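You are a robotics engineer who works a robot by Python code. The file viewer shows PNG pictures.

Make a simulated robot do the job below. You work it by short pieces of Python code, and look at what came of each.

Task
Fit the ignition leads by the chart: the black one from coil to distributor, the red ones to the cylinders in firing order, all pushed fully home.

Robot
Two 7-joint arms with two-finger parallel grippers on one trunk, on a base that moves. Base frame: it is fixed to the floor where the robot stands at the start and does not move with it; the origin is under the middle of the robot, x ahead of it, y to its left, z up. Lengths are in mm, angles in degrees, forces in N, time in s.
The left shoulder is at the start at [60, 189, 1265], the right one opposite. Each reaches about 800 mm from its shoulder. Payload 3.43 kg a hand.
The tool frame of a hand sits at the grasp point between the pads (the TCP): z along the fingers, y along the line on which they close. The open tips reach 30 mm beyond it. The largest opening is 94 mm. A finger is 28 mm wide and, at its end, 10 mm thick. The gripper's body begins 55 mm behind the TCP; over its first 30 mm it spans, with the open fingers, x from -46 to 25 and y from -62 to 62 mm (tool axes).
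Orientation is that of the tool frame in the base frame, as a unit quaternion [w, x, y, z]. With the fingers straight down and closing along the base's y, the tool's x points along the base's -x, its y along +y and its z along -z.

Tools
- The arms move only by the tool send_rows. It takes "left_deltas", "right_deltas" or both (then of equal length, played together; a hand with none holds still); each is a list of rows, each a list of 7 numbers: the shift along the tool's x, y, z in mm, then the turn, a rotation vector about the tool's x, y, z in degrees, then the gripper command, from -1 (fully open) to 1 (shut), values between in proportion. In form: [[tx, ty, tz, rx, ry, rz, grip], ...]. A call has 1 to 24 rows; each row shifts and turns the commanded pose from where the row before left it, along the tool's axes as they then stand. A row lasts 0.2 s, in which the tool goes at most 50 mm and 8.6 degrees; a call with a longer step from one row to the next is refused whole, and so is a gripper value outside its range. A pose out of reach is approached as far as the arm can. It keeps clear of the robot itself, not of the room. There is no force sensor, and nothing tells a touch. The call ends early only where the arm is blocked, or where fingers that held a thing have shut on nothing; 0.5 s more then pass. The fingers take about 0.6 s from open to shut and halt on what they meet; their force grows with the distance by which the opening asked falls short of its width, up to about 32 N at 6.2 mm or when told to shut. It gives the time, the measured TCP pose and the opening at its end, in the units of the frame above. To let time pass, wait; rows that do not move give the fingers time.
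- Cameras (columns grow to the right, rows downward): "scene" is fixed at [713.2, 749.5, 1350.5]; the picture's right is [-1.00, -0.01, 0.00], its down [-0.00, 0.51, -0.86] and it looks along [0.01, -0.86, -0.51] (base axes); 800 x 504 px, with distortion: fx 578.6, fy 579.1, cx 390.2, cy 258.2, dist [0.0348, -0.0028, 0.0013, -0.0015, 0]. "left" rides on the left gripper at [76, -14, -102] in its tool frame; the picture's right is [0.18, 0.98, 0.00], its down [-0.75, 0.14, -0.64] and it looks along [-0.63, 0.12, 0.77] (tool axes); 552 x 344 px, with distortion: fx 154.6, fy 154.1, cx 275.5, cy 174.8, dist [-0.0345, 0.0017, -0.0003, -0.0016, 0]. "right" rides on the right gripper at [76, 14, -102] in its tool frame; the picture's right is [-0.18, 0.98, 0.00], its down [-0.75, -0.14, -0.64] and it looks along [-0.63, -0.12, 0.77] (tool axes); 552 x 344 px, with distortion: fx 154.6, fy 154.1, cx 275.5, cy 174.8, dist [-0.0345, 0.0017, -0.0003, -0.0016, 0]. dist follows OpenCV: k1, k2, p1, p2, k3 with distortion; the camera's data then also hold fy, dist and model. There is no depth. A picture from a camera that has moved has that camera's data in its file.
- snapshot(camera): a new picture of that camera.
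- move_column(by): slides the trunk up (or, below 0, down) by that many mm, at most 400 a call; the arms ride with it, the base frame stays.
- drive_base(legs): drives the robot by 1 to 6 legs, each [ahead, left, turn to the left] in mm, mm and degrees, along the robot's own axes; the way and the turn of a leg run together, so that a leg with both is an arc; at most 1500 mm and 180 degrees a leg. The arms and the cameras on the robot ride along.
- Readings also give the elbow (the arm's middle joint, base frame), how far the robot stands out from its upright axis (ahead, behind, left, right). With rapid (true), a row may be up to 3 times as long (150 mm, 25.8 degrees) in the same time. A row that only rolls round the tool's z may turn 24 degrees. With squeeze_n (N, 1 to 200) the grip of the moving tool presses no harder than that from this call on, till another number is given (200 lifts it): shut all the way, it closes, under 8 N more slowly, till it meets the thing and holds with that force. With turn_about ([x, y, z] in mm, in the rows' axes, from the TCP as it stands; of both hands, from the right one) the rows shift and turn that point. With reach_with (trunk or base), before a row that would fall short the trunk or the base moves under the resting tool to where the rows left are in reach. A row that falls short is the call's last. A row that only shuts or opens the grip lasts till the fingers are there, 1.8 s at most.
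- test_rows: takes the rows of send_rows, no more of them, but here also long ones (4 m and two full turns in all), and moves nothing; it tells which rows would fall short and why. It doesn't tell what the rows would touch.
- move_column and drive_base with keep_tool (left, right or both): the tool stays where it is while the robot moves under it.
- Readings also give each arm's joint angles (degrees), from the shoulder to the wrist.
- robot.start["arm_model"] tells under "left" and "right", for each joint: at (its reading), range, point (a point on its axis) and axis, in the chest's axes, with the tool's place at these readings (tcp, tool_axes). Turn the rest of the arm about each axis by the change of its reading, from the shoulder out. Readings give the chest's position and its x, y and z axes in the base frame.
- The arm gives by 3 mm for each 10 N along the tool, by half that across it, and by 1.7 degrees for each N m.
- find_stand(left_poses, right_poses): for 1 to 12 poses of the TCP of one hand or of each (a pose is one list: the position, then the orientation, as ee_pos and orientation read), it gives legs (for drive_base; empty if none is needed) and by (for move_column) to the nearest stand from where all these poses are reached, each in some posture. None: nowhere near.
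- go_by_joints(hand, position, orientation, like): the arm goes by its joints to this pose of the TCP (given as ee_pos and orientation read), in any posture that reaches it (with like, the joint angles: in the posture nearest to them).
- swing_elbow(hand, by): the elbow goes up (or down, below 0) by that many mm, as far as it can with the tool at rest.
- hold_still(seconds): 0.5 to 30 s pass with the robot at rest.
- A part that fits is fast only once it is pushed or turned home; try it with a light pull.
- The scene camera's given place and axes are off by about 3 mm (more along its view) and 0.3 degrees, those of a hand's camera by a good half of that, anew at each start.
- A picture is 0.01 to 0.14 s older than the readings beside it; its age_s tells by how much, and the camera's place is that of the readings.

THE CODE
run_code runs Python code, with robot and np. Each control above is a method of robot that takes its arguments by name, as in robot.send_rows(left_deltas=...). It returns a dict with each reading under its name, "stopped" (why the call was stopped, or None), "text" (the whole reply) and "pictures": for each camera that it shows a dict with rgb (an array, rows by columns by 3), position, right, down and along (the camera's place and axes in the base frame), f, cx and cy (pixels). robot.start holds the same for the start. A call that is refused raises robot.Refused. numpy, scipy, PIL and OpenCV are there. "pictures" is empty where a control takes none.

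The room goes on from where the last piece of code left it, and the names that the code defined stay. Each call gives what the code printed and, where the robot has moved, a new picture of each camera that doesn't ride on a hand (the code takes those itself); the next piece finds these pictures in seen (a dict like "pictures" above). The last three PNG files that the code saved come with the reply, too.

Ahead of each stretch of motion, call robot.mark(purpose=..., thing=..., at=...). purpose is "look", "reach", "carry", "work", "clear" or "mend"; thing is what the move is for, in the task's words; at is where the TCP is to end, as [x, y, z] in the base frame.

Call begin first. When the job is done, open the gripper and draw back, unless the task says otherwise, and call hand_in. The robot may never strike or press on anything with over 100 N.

Request:
begin()

```text
The code runs in /workdir/runs/start0.
time_s: 0.0
left_ee_pos: [386.2, 149.5, 1121.3]
left_orientation: [-0.001, 0.0, 1.0, 0.0]
left_finger_gap: 94.1
left_joint angles: [-6.9, 13.1, 19.3, 114.5, 0.0, 33.0, 6.9]
left_elbow: [208.4, 171.0, 1535.1]
right_ee_pos: [323.6, -133.7, 1097.6]
right_orientation: [-0.001, 0.001, 1.0, -0.001]
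right_finger_gap: 94.5
right_joint angles: [-11.8, 12.0, 16.4, 130.7, 0.0, 20.9, 11.9]
right_elbow: [196.0, -161.0, 1544.1]
trunk travel left (down, up): [-837.0, 153.0]
robot x, y, heading: [2.2, 2.2, 0.2]
stands out: [433.0, 230.0, 262.0, 266.0]
chest position: [0.9, 0.1, 1265.4]
chest axes: [[1.0, 0.0, -0.0012], [0.0, 1.0, 0.0], [0.0012, 0.0, 1.0]]
at 0 s; pictures: scene
```

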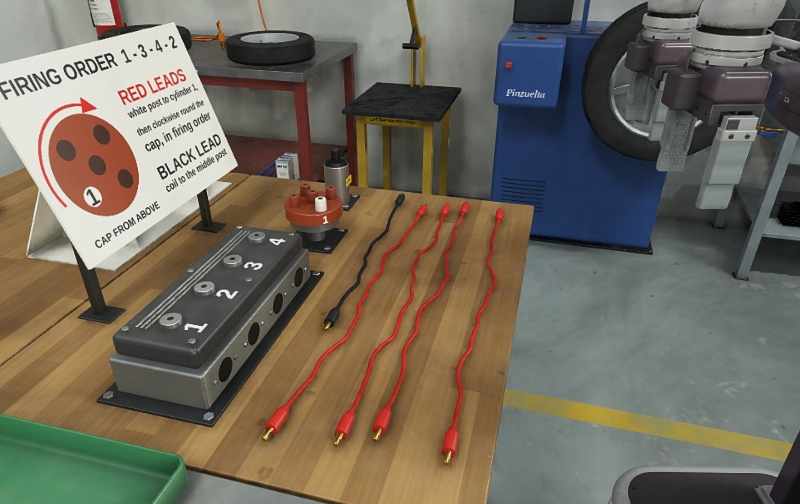

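```python
from PIL import Image
import cv2, json
print(robot.start.keys())
print(robot.start['arm_model'])
P={}
for c in ['scene','left','right']:
    r=robot.snapshot(camera=c)
    p=r['pictures'][c]; P[c]=p
    print(c,{k:v for k,v in p.items() if k!='rgb'})
    im=Image.fromarray(p['rgb']); im.resize((im.width*2,im.height*2),Image.LANCZOS).save(f'{c}0.png')
print(r['text'])
```

```text
dict_keys(['stopped', 'text', 'time_s', 'left_ee_pos', 'left_orientation', 'left_finger_gap', 'left_joint angles', 'left_elbow', 'right_ee_pos', 'right_orientation', 'right_finger_gap', 'right_joint angles', 'right_elbow', 'trunk travel left (down, up)', 'robot x, y, heading', 'stands out', 'chest position', 'chest axes', 'pictures', 'arm_model'])
{'left': {'at': [-6.92, 13.12, 19.32, 114.53, -0.01, 33.03, 6.92], 'range': [[-129.0, 129.0], [-18.0, 155.0], [-26.0, 95.0], [2.0, 147.0], [-164.0, 164.0], [-115.0, 55.0], [-172.0, 172.0]], 'point': [[58.6, 188.8, -99.5], [58.5, 188.8, 0.5], [94.1, 184.4, 155.1], [207.6, 170.6, 270.6], [283.3, 161.4, 217.1], [383.0, 149.4, 63.0], [383.1, 149.4, -7.0]], 'axis': [[-0.0012, 0.0, 1.0], [0.1205, 0.9927, 0.0002], [0.1205, 0.9927, 0.0002], [0.1205, 0.9927, 0.0002], [-0.5421, 0.0656, 0.8378], [0.1206, 0.9927, 0.0003], [-0.0012, -0.0001, 1.0]], 'slides': [False, False, False, False, False, False, False], 'tcp': [383.3, 149.4, -142.0], 'tool_axes': [[-1.0, 0.0001, -0.0012], [0.0001, 1.0, 0.0001], [0.0012, 0.0001, -1.0]]}, 'right': {'at': [-11.84, 11.98, 16.4, 130.71, -0.02, 20.9, 11.85], 'range': [[-129.0, 129.0], [-18.0, 155.0], [-26.0, 95.0], [2.0, 147.0], [-164.0, 164.0], [-115.0, 55.0], [-172.0, 172.0]], 'point': [[58.6, -188.9, -99.5], [58.5, -188.9, 0.5], [90.6, -182.1, 155.8], [194.1, -160.4, 279.1], [256.2, -147.4, 210.7], [320.6, -133.9, 39.0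], [320.7, -133.9, -31.0]], 'axis': [[0.0012, 0.0, -1.0], [-0.2052, 0.9787, -0.0002], [-0.2052, 0.9787, -0.0002], [-0.2052, 0.9787, -0.0002], [0.3504, 0.0733, -0.9337], [-0.2056, 0.9786, -0.0003], [0.0014, 0.0, -1.0]], 'slides': [False, False, False, False, False, False, False], 'tcp': [320.9, -133.9, -166.0], 'tool_axes': [[-1.0, -0.0001, -0.0014], [-0.0001, 1.0, 0.0], [0.0014, 0.0, -1.0]]}}
scene {'position': array([ 713.2,  749.5, 1350.5]), 'right': array([-1.    , -0.0063,  0.    ]), 'down': array([-0.0032,  0.5073, -0.8618]), 'along': array([ 0.0054, -0.8618, -0.5073]), 'f': 578.6, 'cx': 390.2, 'cy': 258.2, 'fy': 579.1, 'dist': array([ 0.0348, -0.0028,  0.0013, -0.0015,  0.    ]), 'model': 'radial', 'age_s': 0.085}
left {'position': array([ 310.7,  136.4, 1224.7]), 'right': array([-1.839e-01,  9.829e-01, -4.000e-04]), 'down': array([0.7544, 0.1414, 0.641 ]), 'along': array([ 0.6301,  0.1177, -0.7675]), 'f': 154.6, 'cx': 275.5, 'cy': 174.8, 'fy': 154.1, 'dist': array([-0.0345,  0.0017, -0.0003, -0.0016,  0.    ]), 'model': 'radial', 'age_s': 0.034}
right {'position': array([ 248.5, -120.2, 1200.3]), 'right': array([ 0.1847,  0.9828, -0.0019]), 'down': array([ 0.7539, -0.1405,  0.6417]), 'along': array([ 0.6304, -0.12  , -0.767 ]), 'f': 154.6, 'cx': 275.5, 'cy': 174.8, 'fy': 154.1, 'dist': array([-0.0345,  0.0017, -0.0003, -0.0016,  0.    ]), 'model': 'radial', 'age_s': 0.054}
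taken
at 0 s; pictures: scene0.png, left0.png, right0.png
```

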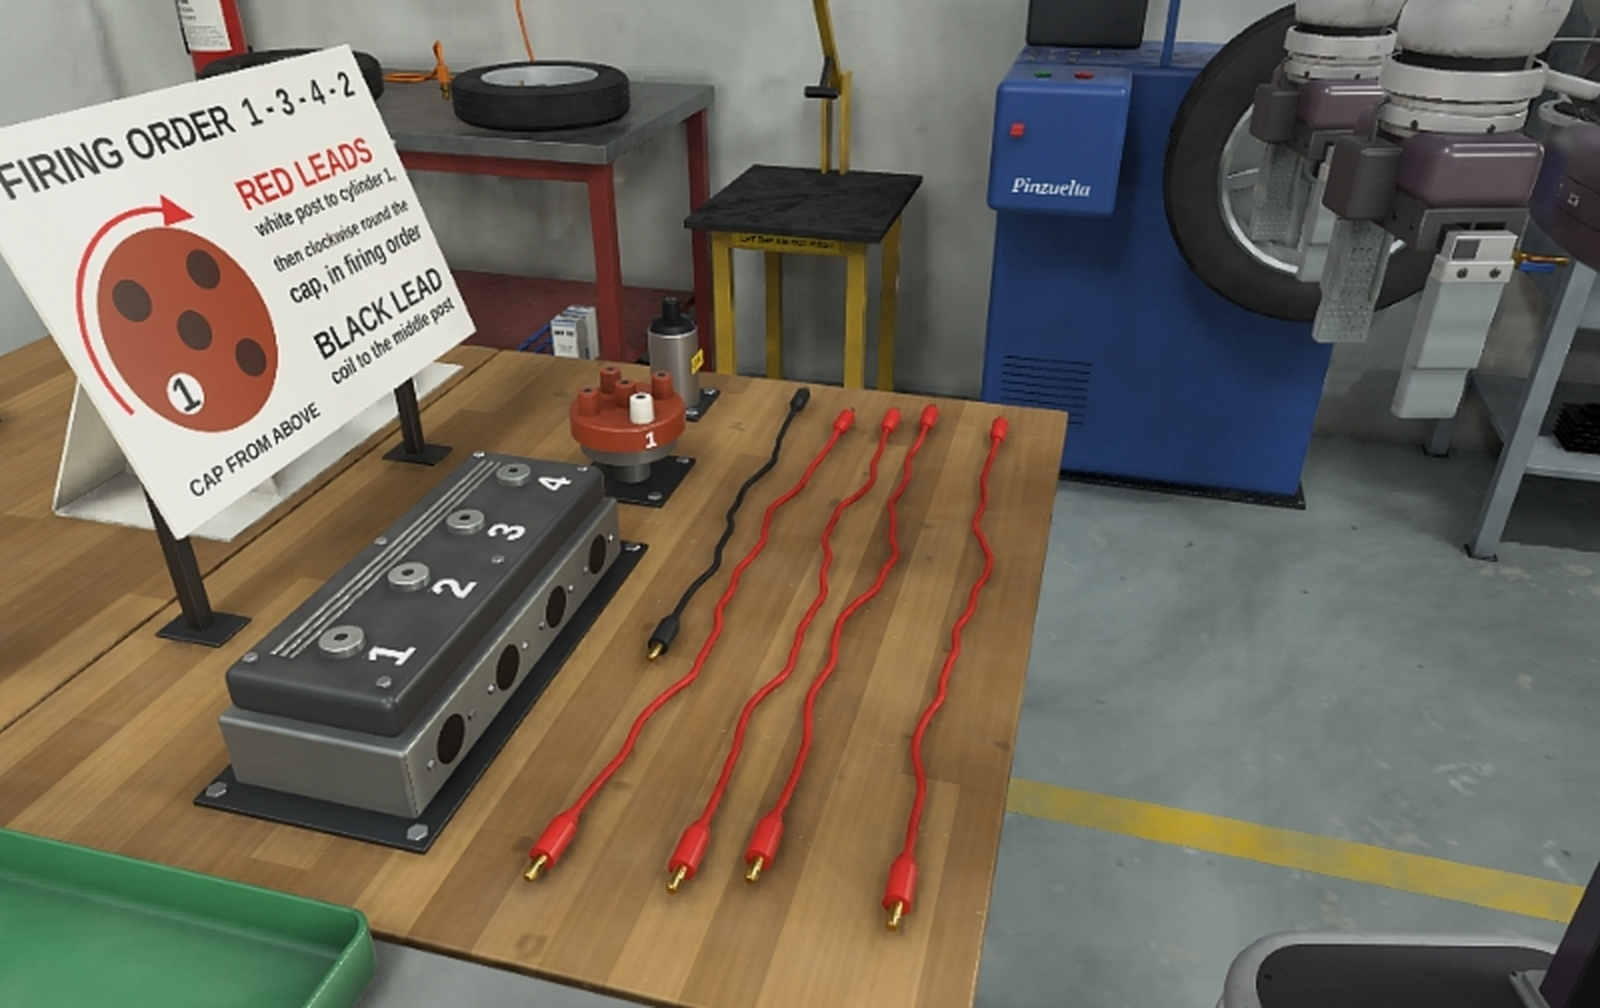

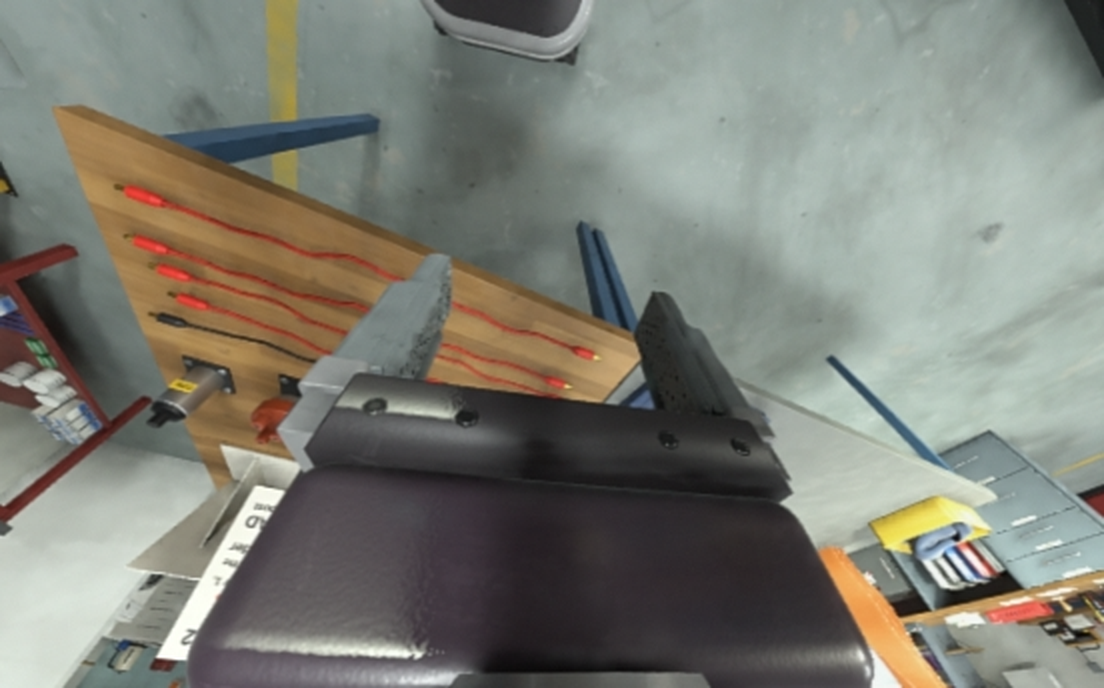

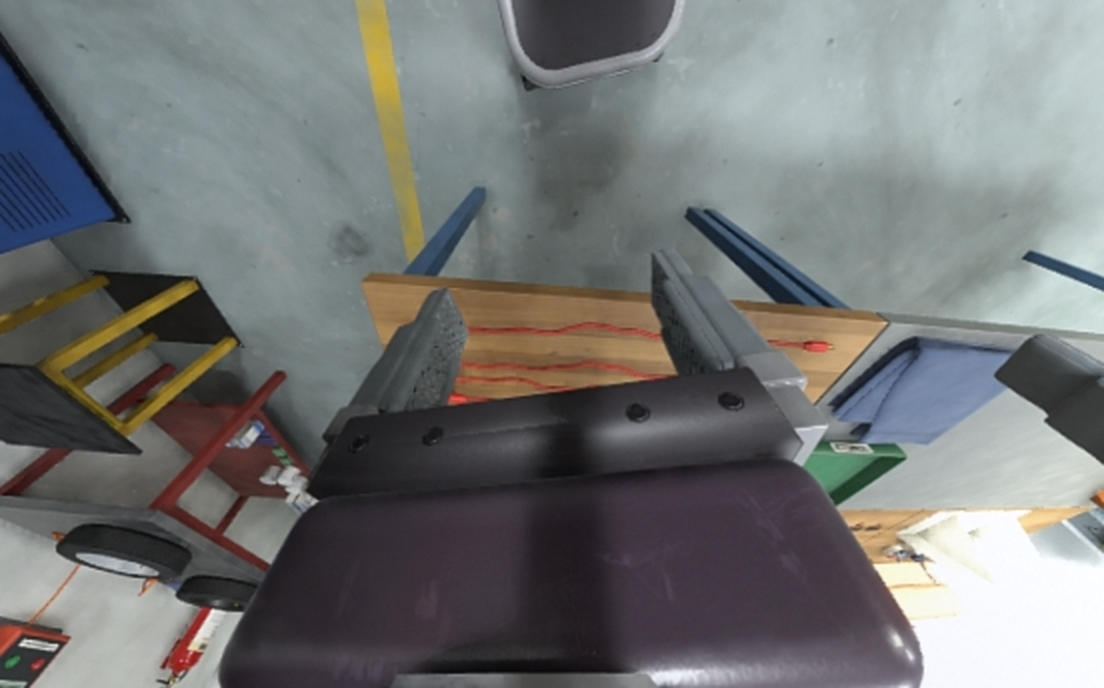

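```python
from PIL import ImageDraw
from scipy.spatial.transform import Rotation as Rot
from scipy.optimize import least_squares
np.set_printoptions(precision=2,suppress=True,linewidth=150)
def K(p): return np.array([[p['f'],0,p['cx']],[0,p['fy'],p['cy']],[0,0,1.]])
def Rc(p): return np.array([p['right'],p['down'],p['along']]).T
def ray(p,uv):
    n=cv2.undistortPointsIter(np.array([[uv]],float),K(p),np.array(p['dist'],float),None,None,(3,100,1e-9))[0,0]
    d=Rc(p)@np.array([n[0],n[1],1.]); return np.array(p['position'],float),d/np.linalg.norm(d)
def proj(p,X):
    X=np.atleast_2d(np.array(X,float)); c=(X-p['position'])@Rc(p)
    return cv2.projectPoints(c,np.zeros(3),np.zeros(3),K(p),np.array(p['dist'],float))[0][:,0].squeeze()
def onz(p,uv,z):
    o,d=ray(p,uv); return o+d*(z-o[2])/d[2]
def tri(*obs):
    A=np.zeros((3,3));b=np.zeros(3);rs=[]
    for p,uv in obs:
        o,d=ray(p,uv);M=np.eye(3)-np.outer(d,d);A+=M;b+=M@o;rs.append((o,M))
    X=np.linalg.solve(A,b); return X,[round(float(np.linalg.norm(M@(X-o))),1) for o,M in rs]
def crop(p,box,s,name,pts=None,step=10):
    rgb=p['rgb'] if isinstance(p,dict) else p
    x0,y0,x1,y1=[int(v) for v in box]
    im=Image.fromarray(np.clip(rgb,0,255).astype(np.uint8)).crop((x0,y0,x1,y1)).resize(((x1-x0)*s,(y1-y0)*s),Image.BICUBIC)
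    d=ImageDraw.Draw(im)
    for x in range((x0//step+1)*step,x1,step):
        X=(x-x0+.5)*s; d.line([X,0,X,7],fill=(255,255,0)); d.text((X-8,8),str(x),fill=(255,255,0))
    for y in range((y0//step+1)*step,y1,step):
        Y=(y-y0+.5)*s; d.line([0,Y,7,Y],fill=(255,255,0)); d.text((9,Y-5),str(y),fill=(255,255,0))
    if pts is not None:
        for u,v in np.atleast_2d(pts):
            X=(u-x0+.5)*s;Y=(v-y0+.5)*s
            d.ellipse([X-1.5,Y-1.5,X+1.5,Y+1.5],fill=(0,255,255))
    if name: im.save(name)
    return im
def snap(c,n=1):
    ps=[robot.snapshot(camera=c)['pictures'][c] for i in range(n)]
    p=dict(ps[-1]); p['rgb']=np.mean([q['rgb'].astype(float) for q in ps],0).round().astype(np.uint8); return p
S0=snap('scene',8); L0=snap('left',8); R0=snap('right',8)
crop(S0,(265,135,385,265),9,'a.png')
crop(S0,(130,205,320,365),7,'b.png')
crop(S0,(245,385,475,480),6,'c.png')
```

```text
at 0 s; pictures: a.png, b.png, c.png
```

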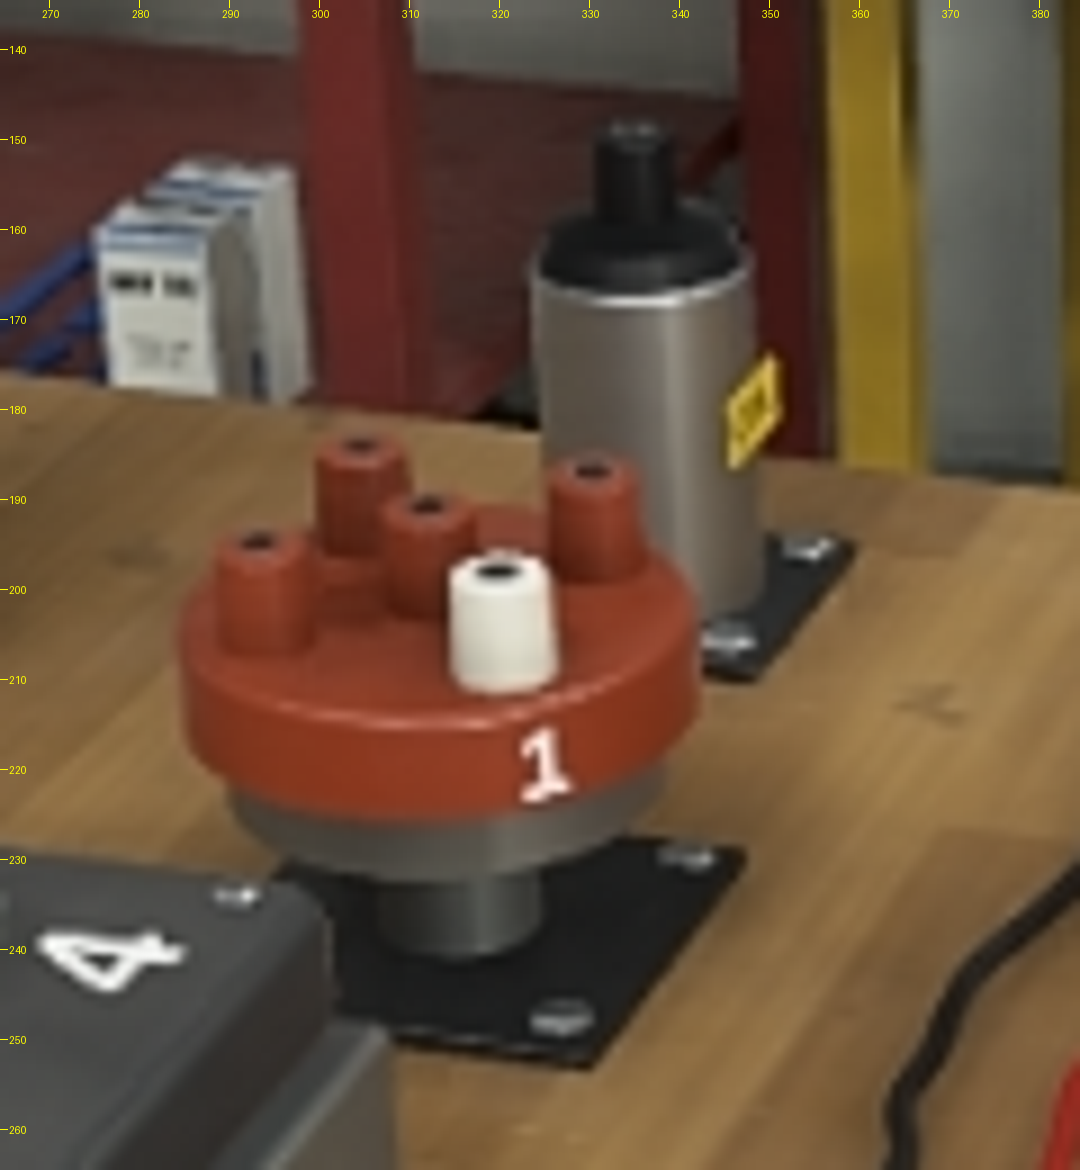

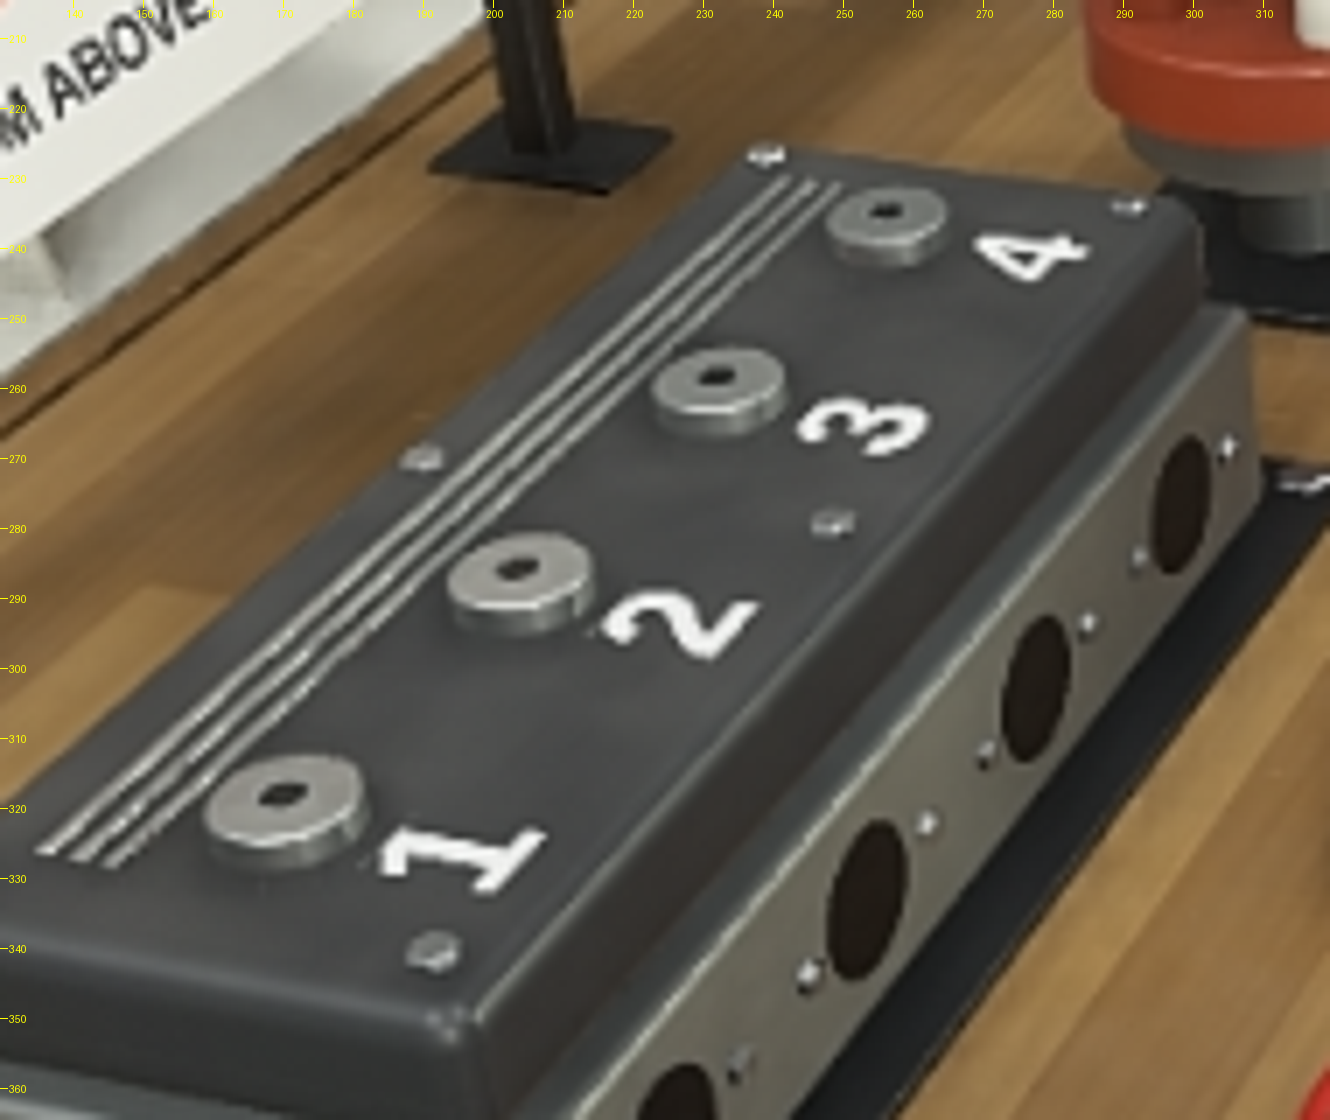

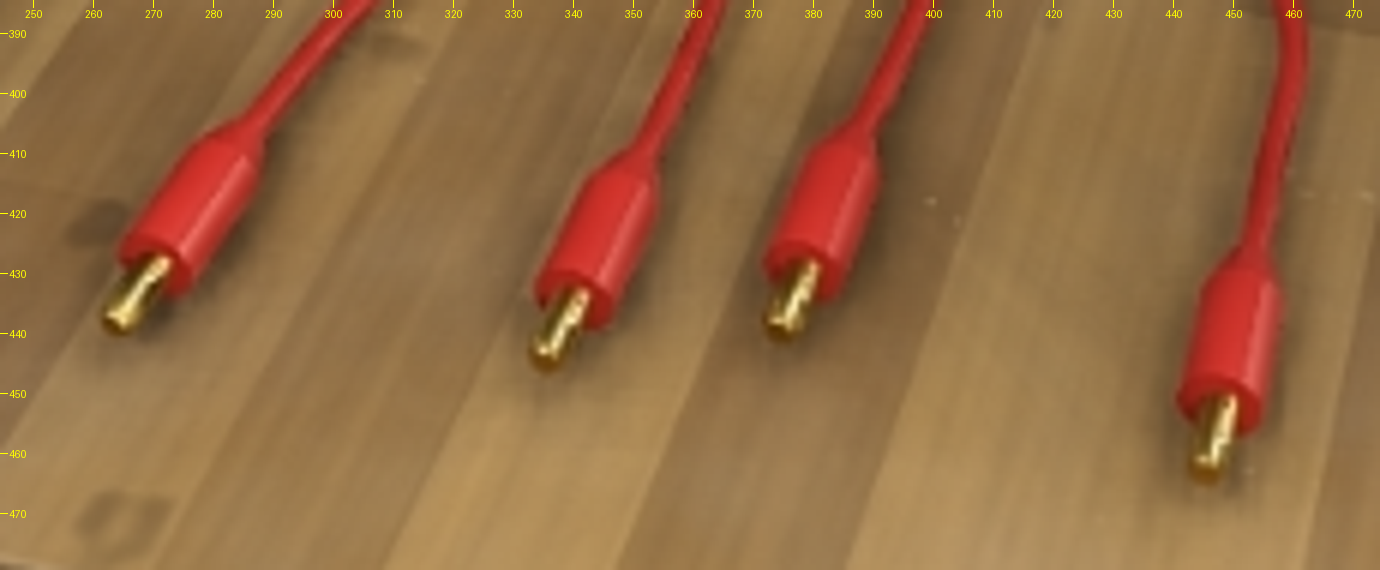

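```python
crop(S0,(380,180,545,245),8,'a.png')
crop(L0,(20,45,160,230),7,'b.png')
crop(L0,(220,140,340,210),10,'c.png')
```

```text
at 0 s; pictures: a.png, b.png, c.png
```

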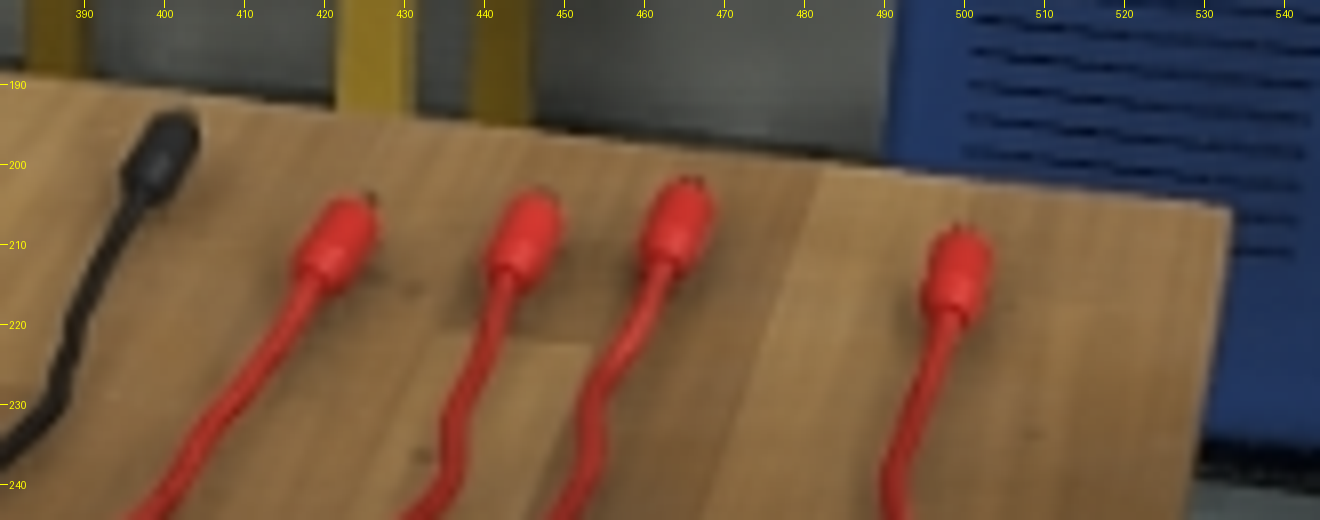

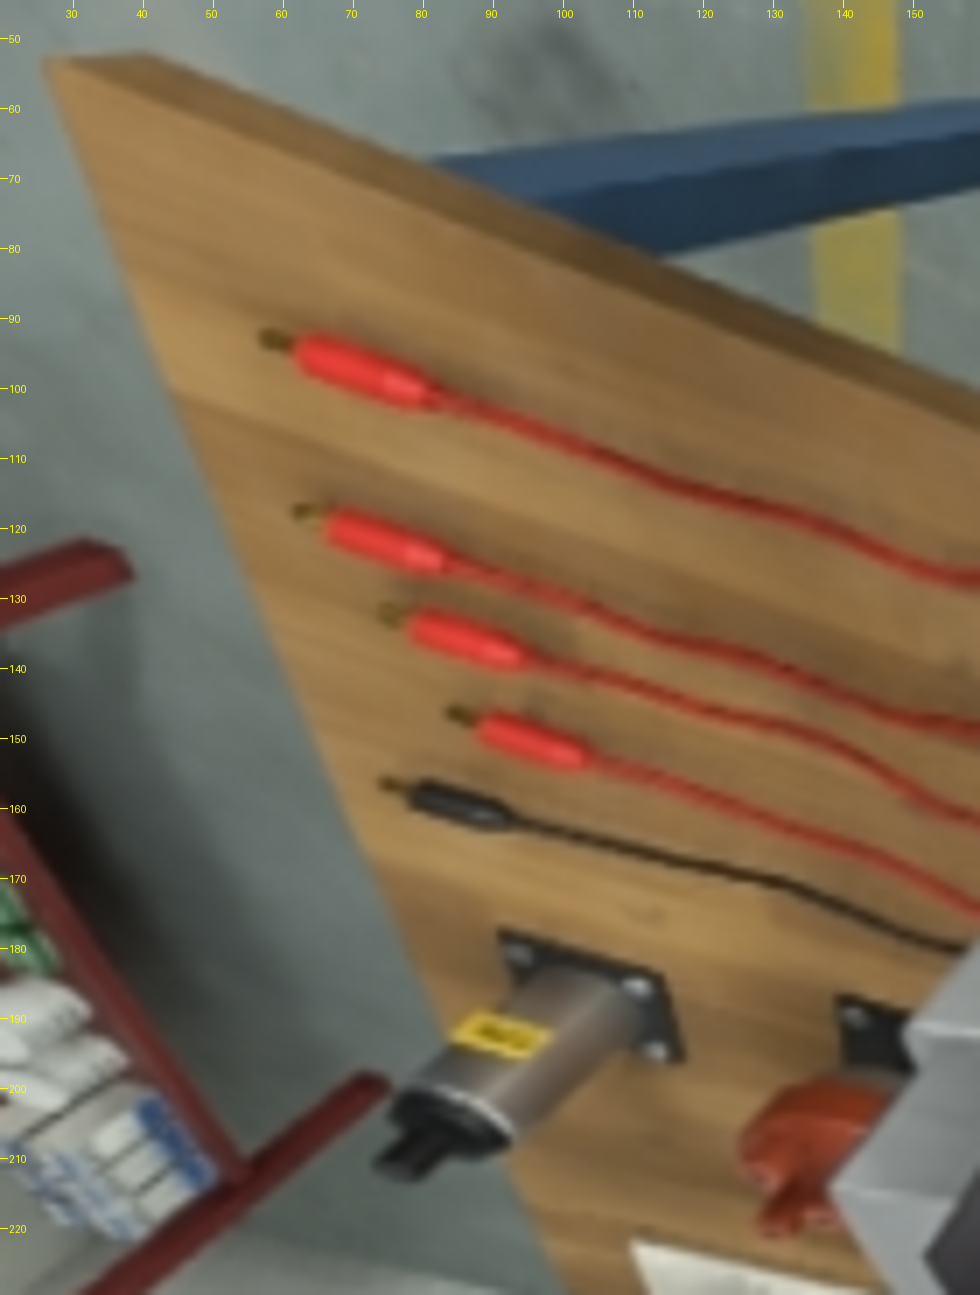

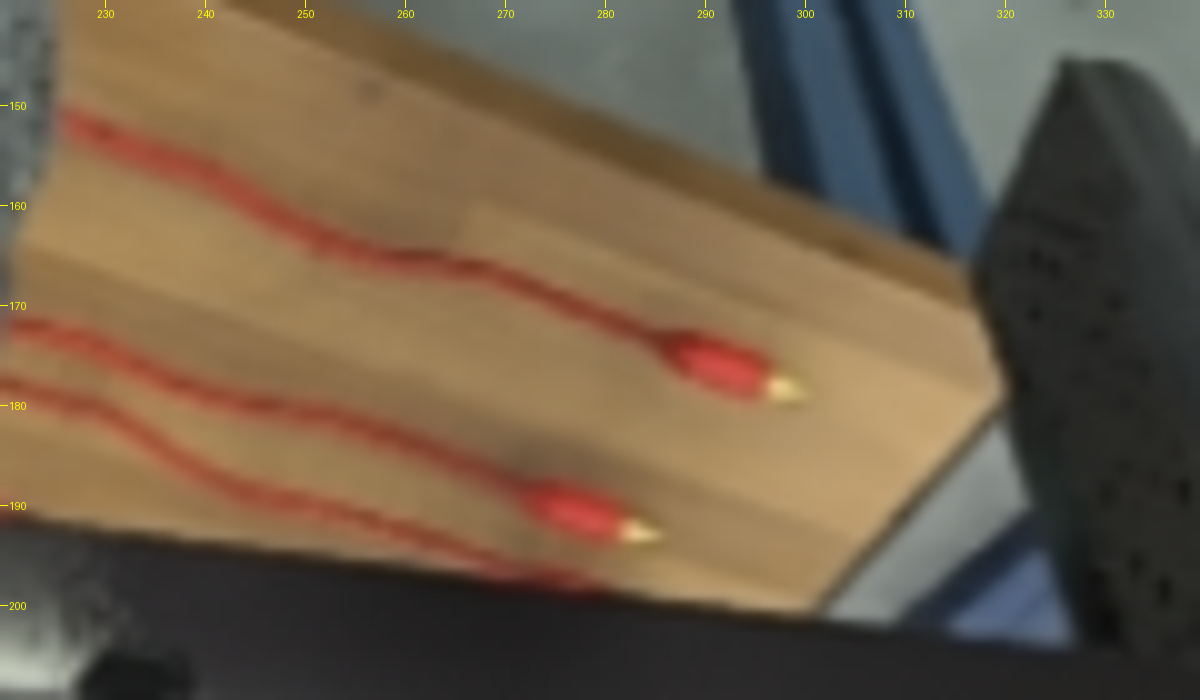

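```python
pairs={'corner':((533.3,205.6),(25.8,53.2)),
'tipA':((445.5,463),(300,179.3)),'tipB':((374.5,439),(285.5,193.3)),
'bodyA':((449.5,442),(291.5,176.2)),'bodyB':((382,420),(277,190.5)),
'farA':((499,213.5),(71,97.3)),'farB':((464,207.8),(74.7,122)),'farC':((445,209.7),(86,135.7)),'farD':((421.5,210),(95.3,150.3)),'farK':((399.5,199),(85,159.5)),
'coilbolt1':((354.3,195.3),(93.6,180.7)),'coilbolt2':((345.5,205.5),(110.3,185.4)),'coiltop':((334.8,149),(76,211)),'dbolt':((341,229.8),(141.5,189.4))}
for k,(a,b) in pairs.items(): print(k,*tri((S0,a),(L0,b)))
```

```text
corner [ 403.39 -425.19  799.46] [3.3, 3.3]
tipA [653.84 291.23 809.71] [2.0, 2.0]
tipB [735.94 256.34 808.96] [1.3, 1.3]
bodyA [646.6  258.32 807.63] [2.3, 2.3]
bodyB [728.29 221.91 806.06] [2.4, 2.4]
farA [ 489.75 -362.75  809.48] [2.4, 2.4]
farB [ 561.08 -393.49  808.94] [3.3, 3.3]
farC [ 602.97 -384.97  808.43] [3.3, 3.3]
farD [ 653.92 -383.01  808.81] [3.6, 3.6]
farK [ 700.91 -441.06  808.23] [3.7, 3.7]
coilbolt1 [ 804.35 -467.06  806.58] [5.0, 5.0]
coilbolt2 [ 820.77 -414.86  805.18] [4.7, 4.7]
coiltop [ 841.21 -452.38  920.31] [3.0, 3.0]
dbolt [ 821.58 -299.27  804.51] [4.1, 4.1]
at 0 s; pictures: none, as the robot has not moved
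```

```python
def ortho(p,z,xr,yr,s,name):
    xs=np.arange(xr[1],xr[0],-1/s); ys=np.arange(yr[1],yr[0],-1/s)
    X,Y=np.meshgrid(xs,ys,indexing='ij')
    uv=proj(p,np.stack([X.ravel(),Y.ravel(),np.full(X.size,z)],1)).reshape(*X.shape,2).astype(np.float32)
    im=Image.fromarray(cv2.remap(p['rgb'],uv[...,0],uv[...,1],cv2.INTER_CUBIC)); d=ImageDraw.Draw(im)
    st=50 if s<3 else 10
    for x in range((int(xr[0])//st+1)*st,int(xr[1]),st): d.line([0,(xr[1]-x)*s,8,(xr[1]-x)*s],fill='yellow'); d.text((10,(xr[1]-x)*s-5),str(x),fill='yellow')
    for y in range((int(yr[0])//st+1)*st,int(yr[1]),st): d.line([(yr[1]-y)*s,0,(yr[1]-y)*s,8],fill='yellow'); d.text(((yr[1]-y)*s-10,10),str(y),fill='yellow')
    if name: im.save(name)
    return im
ortho(S0,806,(380,1200),(-600,400),1.3,'a.png')
cyl_uv=[(169.8,318),(203.3,285.8),(231.8,258.2),(256.2,234.6)]
for z in [880,890,900,910]:
    X=np.array([onz(S0,u,z) for u in cyl_uv]); print(z,X,np.linalg.norm(np.diff(X,axis=0),axis=1))
d_uv={'w':(319.8,197.9),'a':(293.2,194.7),'b':(304.7,184),'c':(330.2,186.9),'m':(312.1,190.7)}
for z in [880,890,900,910]:
    print(z,{k:onz(S0,u,z)[:2] for k,u in d_uv.items()})
print([onz(S0,u,804) for u in [(347.3,229),(330.3,252),(341,229.8),(327,247.6)]])
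print('engine plate',[onz(S0,u,804) for u in [(97,400),(213.5,423.5),(323.5,272)]])
```

```text
880 [[1015.98  111.55  880.  ]
 [ 993.57   32.    880.  ]
 [ 971.19  -48.37  880.  ]
 [ 948.81 -128.32  880.  ]] [82.64 83.42 83.03]
890 [[1009.54  125.11  890.  ]
 [ 987.61   47.25  890.  ]
 [ 965.71  -31.41  890.  ]
 [ 943.8  -109.67  890.  ]] [80.89 81.65 81.27]
900 [[1003.11  138.67  900.  ]
 [ 981.65   62.5   900.  ]
 [ 960.23  -14.45  900.  ]
 [ 938.8   -91.01  900.  ]] [79.13 79.88 79.5 ]
910 [[996.67 152.23 910.  ]
 [975.7   77.75 910.  ]
 [954.74   2.51 910.  ]
 [933.79 -72.35 910.  ]] [77.37 78.11 77.74]
880 {'w': array([ 856.56, -280.03]), 'a': array([ 910.41, -294.62]), 'b': array([ 894.9 , -347.72]), 'c': array([ 841.43, -333.44]), 'm': array([ 875.7 , -314.25])}
890 {'w': array([ 853.51, -258.15]), 'a': array([ 906.22, -272.43]), 'b': array([ 891.04, -324.4 ]), 'c': array([ 838.71, -310.42]), 'm': array([ 872.24, -291.64])}
900 {'w': array([ 850.47, -236.26]), 'a': array([ 902.02, -250.23]), 'b': array([ 887.17, -301.08]), 'c': array([ 835.98, -287.41]), 'm': array([ 868.79, -269.03])}
910 {'w': array([ 847.42, -214.38]), 'a': array([ 897.83, -228.04]), 'b': array([ 883.31, -277.76]), 'c': array([ 833.26, -264.39]), 'm': array([ 865.34, -246.42])}
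[array([ 807.06, -295.43,  804.  ]), array([ 832.66, -201.35,  804.  ]), array([ 819.59, -291.85,  804.  ]), array([ 840.61, -218.25,  804.  ])]
engine plate [array([1098.7,  187.1,  804. ]), array([936.78, 228.45, 804.  ]), array([ 837.95, -129.58,  804.  ])]
at 0 s; pictures: a.png
```

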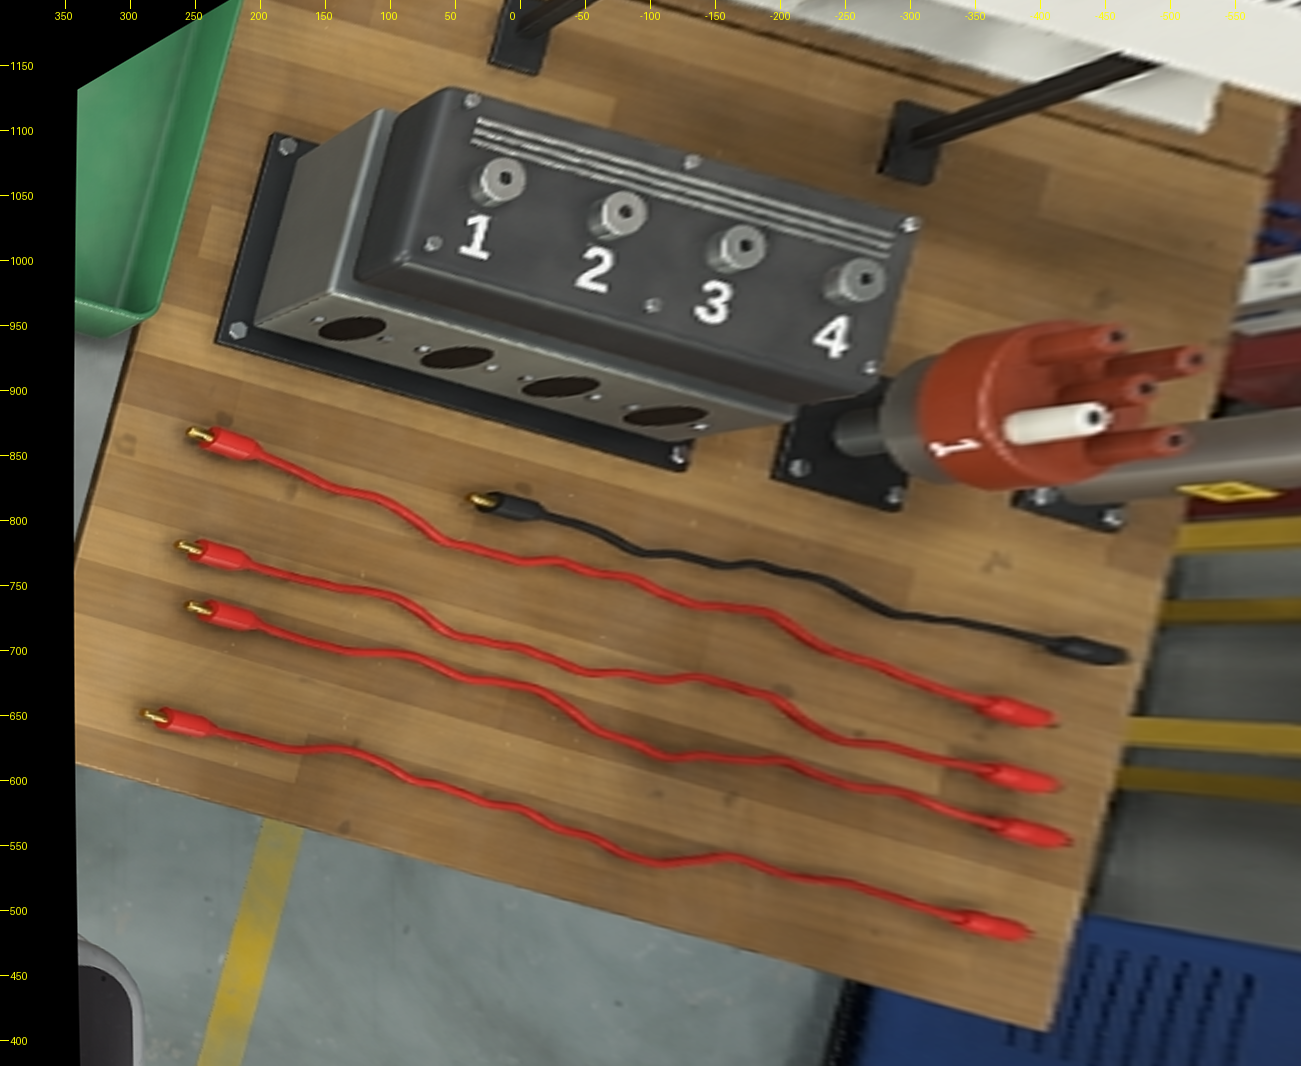

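```python
def q2R(q): return Rot.from_quat([q[1],q[2],q[3],q[0]]).as_matrix()
def R2q(R):
    q=Rot.from_matrix(R).as_quat(); return [float(q[3]),float(q[0]),float(q[1]),float(q[2])]
st=robot.start
pL=np.array(st['left_ee_pos']);RL=q2R(st['left_orientation'])
pts=[pL+RL@np.array([x,y,z]) for x in(-14,14) for y in(-47,47,57) for z in (30,0)]+[pL+RL@np.array([x,y,z]) for x in(-46,25) for y in(62,) for z in (-55,-85)]+[pL+RL@np.array([76,-14,-102])]
crop(S0,(600,0,800,230),5,'a.png',proj(S0,pts))
AM=st['arm_model']
def fk(h,q,full=False):
    m=AM[h];R=np.eye(3);t=np.zeros(3);ps=[]
    for i in range(7):
        a=np.array(m['axis'][i]);a=a/np.linalg.norm(a);p=np.array(m['point'][i])
        ps.append(R@p+t)
        Ri=cv2.Rodrigues(a*np.radians(q[i]-m['at'][i]))[0]
        t=t+R@(p-Ri@p);R=R@Ri
    o=(R@np.array(m['tcp'])+t,R@np.array(m['tool_axes']).T)
    return o+(np.array(ps),) if full else o
def ik(h,p,R,q0):
    rg=np.array(AM[h]['range']);mid=rg.mean(1);w=(rg[:,1]-rg[:,0])/2
    def f(q):
        a,B=fk(h,q); return np.r_[a-p,200*cv2.Rodrigues(B@R.T)[0].ravel(),0.5*((q-mid)/w)**3]
    s=least_squares(f,np.clip(q0,rg[:,0]+1,rg[:,1]-1),bounds=(rg[:,0],rg[:,1]),max_nfev=60)
    return s.x,np.linalg.norm(s.fun[:6])
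TH=np.radians(-15.4);U=np.array([np.cos(TH),np.sin(TH),0]);V=np.array([-np.sin(TH),np.cos(TH),0]);Z=np.array([0,0,1.])
TF=np.array([U,V,Z]).T
for k,uv in {'A':[(445.5,462.5),(447.7,452.5),(452,432)],'B':[(374.5,438.3),(378,430),(385.5,411)],'C':[(335.3,443.3),(340,434.7),(349,415)],'D':[(264,437.3),(270.3,429.2),(282.5,410)]}.items():
    X=np.array([onz(S0,u,808) for u in uv]);print(k,X@TF,np.linalg.norm(np.diff(X,axis=0),axis=1))
print('dia',np.linalg.norm(onz(S0,(440.7,450),808)-onz(S0,(454.7,453),808)),np.linalg.norm(onz(S0,(442.8,460),808)-onz(S0,(448.8,461),808)))
print('hole',np.linalg.norm(onz(S0,(166.2,318),898)-onz(S0,(173.3,318),898)),np.linalg.norm(onz(S0,(158.7,320),898)-onz(S0,(181.3,318),898)))
crop(S0,(305,290,365,345),14,'b.png')
crop(R0,(200,0,400,100),5,'c.png')
print([tri((L0,a),(R0,b)) for a,b in [((286.5,32),(329.5,30)),((220,17),(263,44.5))]])
```

```text
A [[551.56 453.64 808.  ]
 [551.82 438.8  808.  ]
 [552.64 406.62 808.  ]] [14.84 32.2 ]
B [[640.83 441.74 808.  ]
 [640.54 428.13 808.  ]
 [640.48 395.39 808.  ]] [13.61 32.74]
C [[683.65 461.63 808.  ]
 [682.82 447.65 808.  ]
 [682.96 414.38 808.  ]] [14.   33.28]
D [[769.74 475.85 808.  ]
 [768.12 462.2  808.  ]
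 [767.42 428.91 808.  ]] [13.75 33.29]
dia 16.669476486837628 6.963854255398462
hole 9.173012424274045 28.01087544619876
[(array([220.92, 184.13,  66.91]), [2.5, 2.5]), (array([ 219.45, -190.5 ,   30.73]), [4.5, 4.5])]
at 0 s; pictures: a.png, b.png, c.png
```

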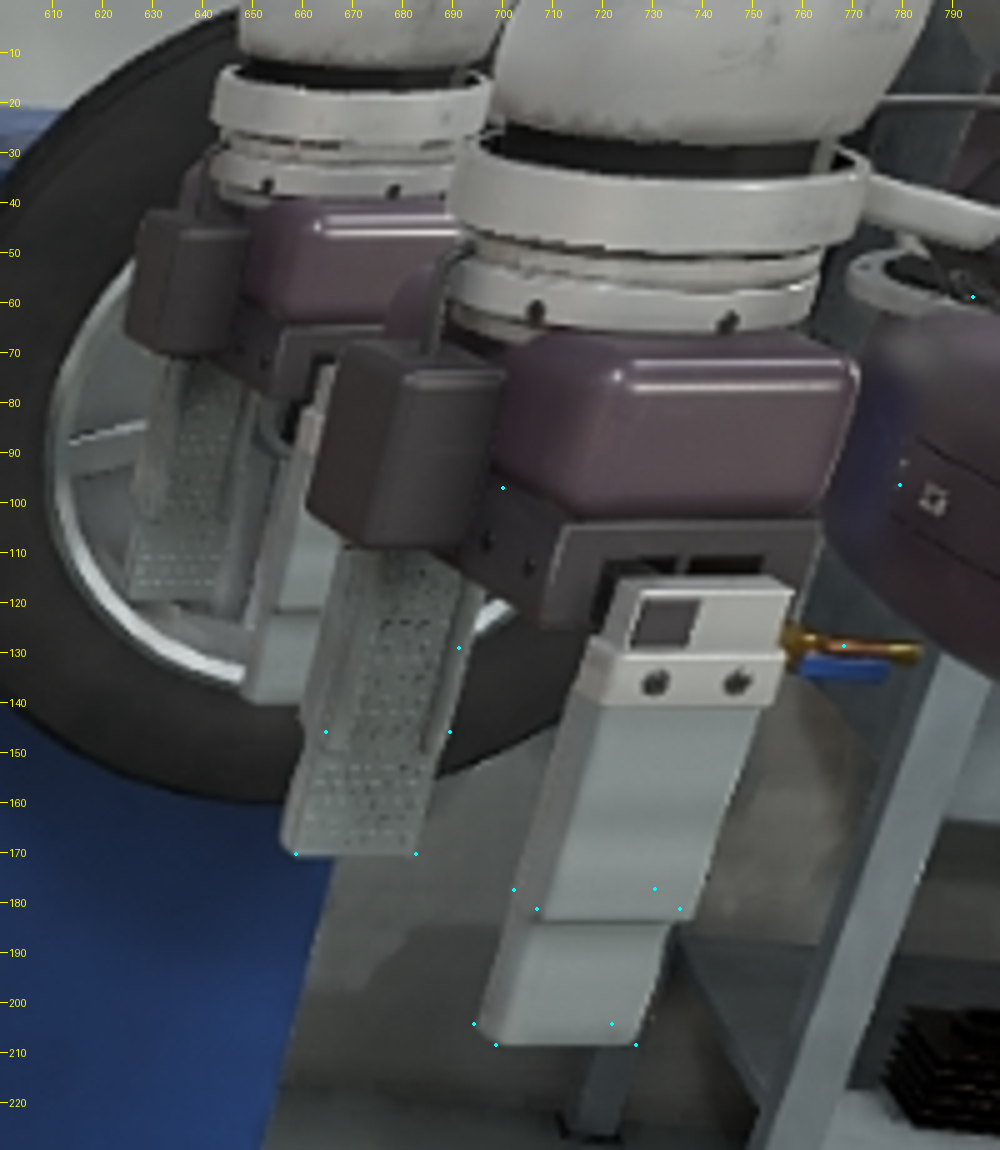

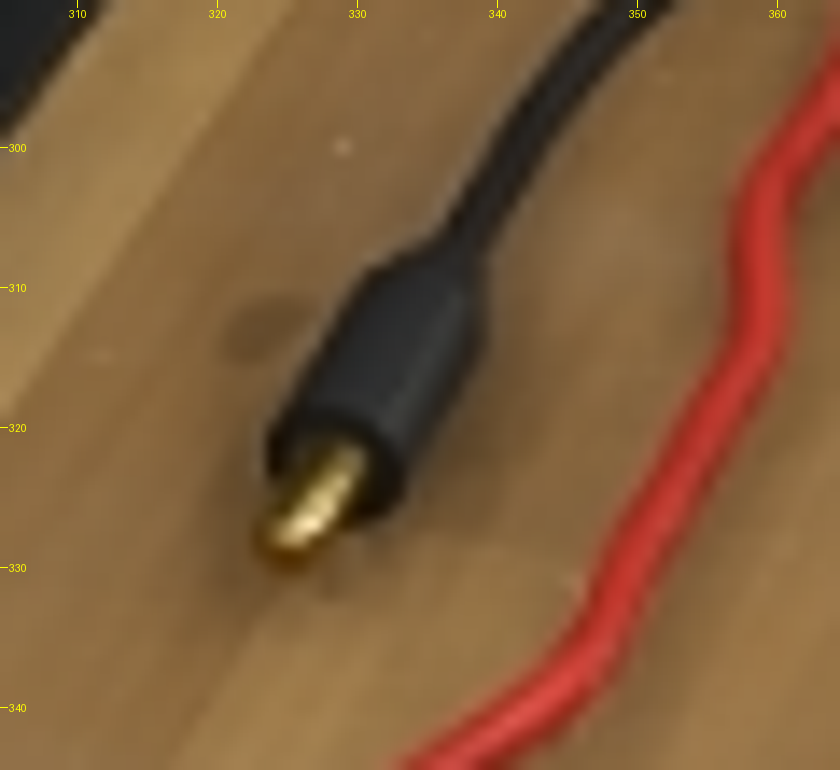

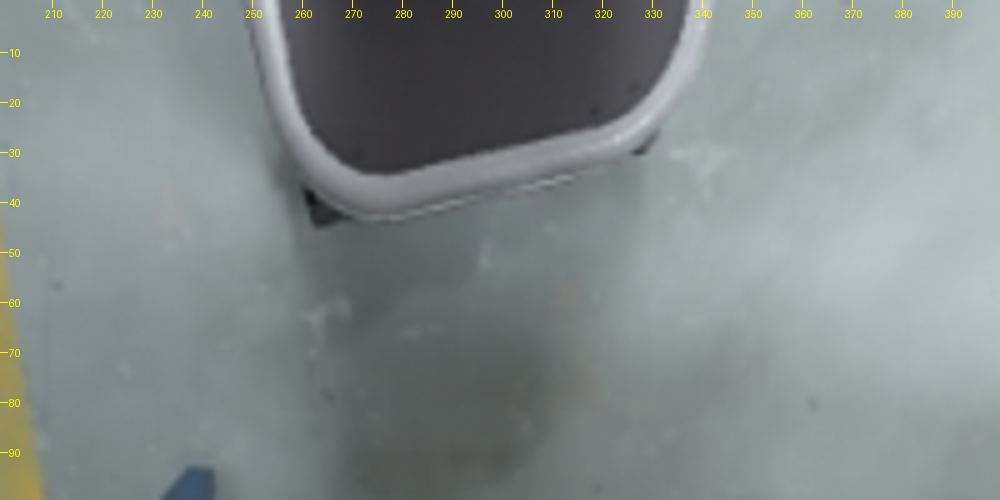

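```python
AL=np.radians(35)
def T(u,v,z): return TF@np.array([u,v,z],float)
def toolR(s,h,al=None):
    al=AL if al is None else al
    s=np.array(s,float);s/=np.linalg.norm(s);h=np.array(h,float);h=h-s*(h@s);h/=np.linalg.norm(h)
    x=np.sin(al)*s+np.cos(al)*h; z=np.cos(al)*s-np.sin(al)*h
    return np.array([x,np.cross(z,x),z]).T
def face_in_tool(s0=-23,h0=-6.5,al=None):
    al=AL if al is None else al
    S=np.array([np.sin(al),0,np.cos(al)]);H=np.array([np.cos(al),0,-np.sin(al)])
    return np.array([-14,0,30.])-s0*S-h0*H
F0=face_in_tool();print(F0)
def hdir(az): # side on which the hand stands: 0 = towards robot, + = to its left
    a=np.radians(az); return -U*np.cos(a)+V*np.sin(a)
def pickpose(face,s): R=toolR(s,Z); return face-R@F0,R
def inspose(sock,az,up=0,F=None): R=toolR(-Z,hdir(az)); return sock+up*Z-R@(F0 if F is None else F),R
PL={'K':T(778,237,808),'D':T(768,462,808),'A':T(552,439,808)}
PR={'K':T(793,-258,808),'D':T(732,-215,808),'A':T(568,-238,808)}
def evalstand(us,vs,zc,verbose=True):
    c=T(us,vs,zc);out=[]
    jobs=[('left','pick'+k,pickpose(p,V)) for k,p in PL.items()]+[('right','pick'+k,pickpose(p,-V)) for k,p in PR.items()]
    jobs+=[('left','c1',inspose(T(931,400,898),0,30)),('left','c4',inspose(T(931,160,898),20,30)),('left','m',inspose(T(905,-20,904),35,30)),('right','coil',inspose(T(931,-212,920),0,30)),('right','b',inspose(T(931,-46,904),-40,30)),('right','a',inspose(T(931,7,904),35,30))]
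    for h,n,(p,R) in jobs:
        sols=[]
        for q5,q6,q7 in [(0,30,0),(90,-50,0),(-90,-50,0),(90,40,150),(-90,40,-150),(90,40,-150),(-90,40,150)]:
            q,e=ik(h,TF.T@(p-c),TF.T@R,np.array([0,50,30,80,q5,q6,q7.]))
            if e<1 and not any(np.abs(q-s).max()<15 for s in sols): sols.append(q)
        print(h,n,[s.round().astype(int).tolist() for s in sols])
for a in [(300,100,1200),(350,100,1150)]:
    print(a);evalstand(*a)
```

```text
Traceback (most recent call last):
  File "code7", line 27
    q,e=ik(h,TF.T@(p-c),TF.T@R,np.array([0,50,30,80,q5,q6,q7.]))
                                                             ^
SyntaxError: invalid syntax
at 0 s; pictures: none, as the robot has not moved
```

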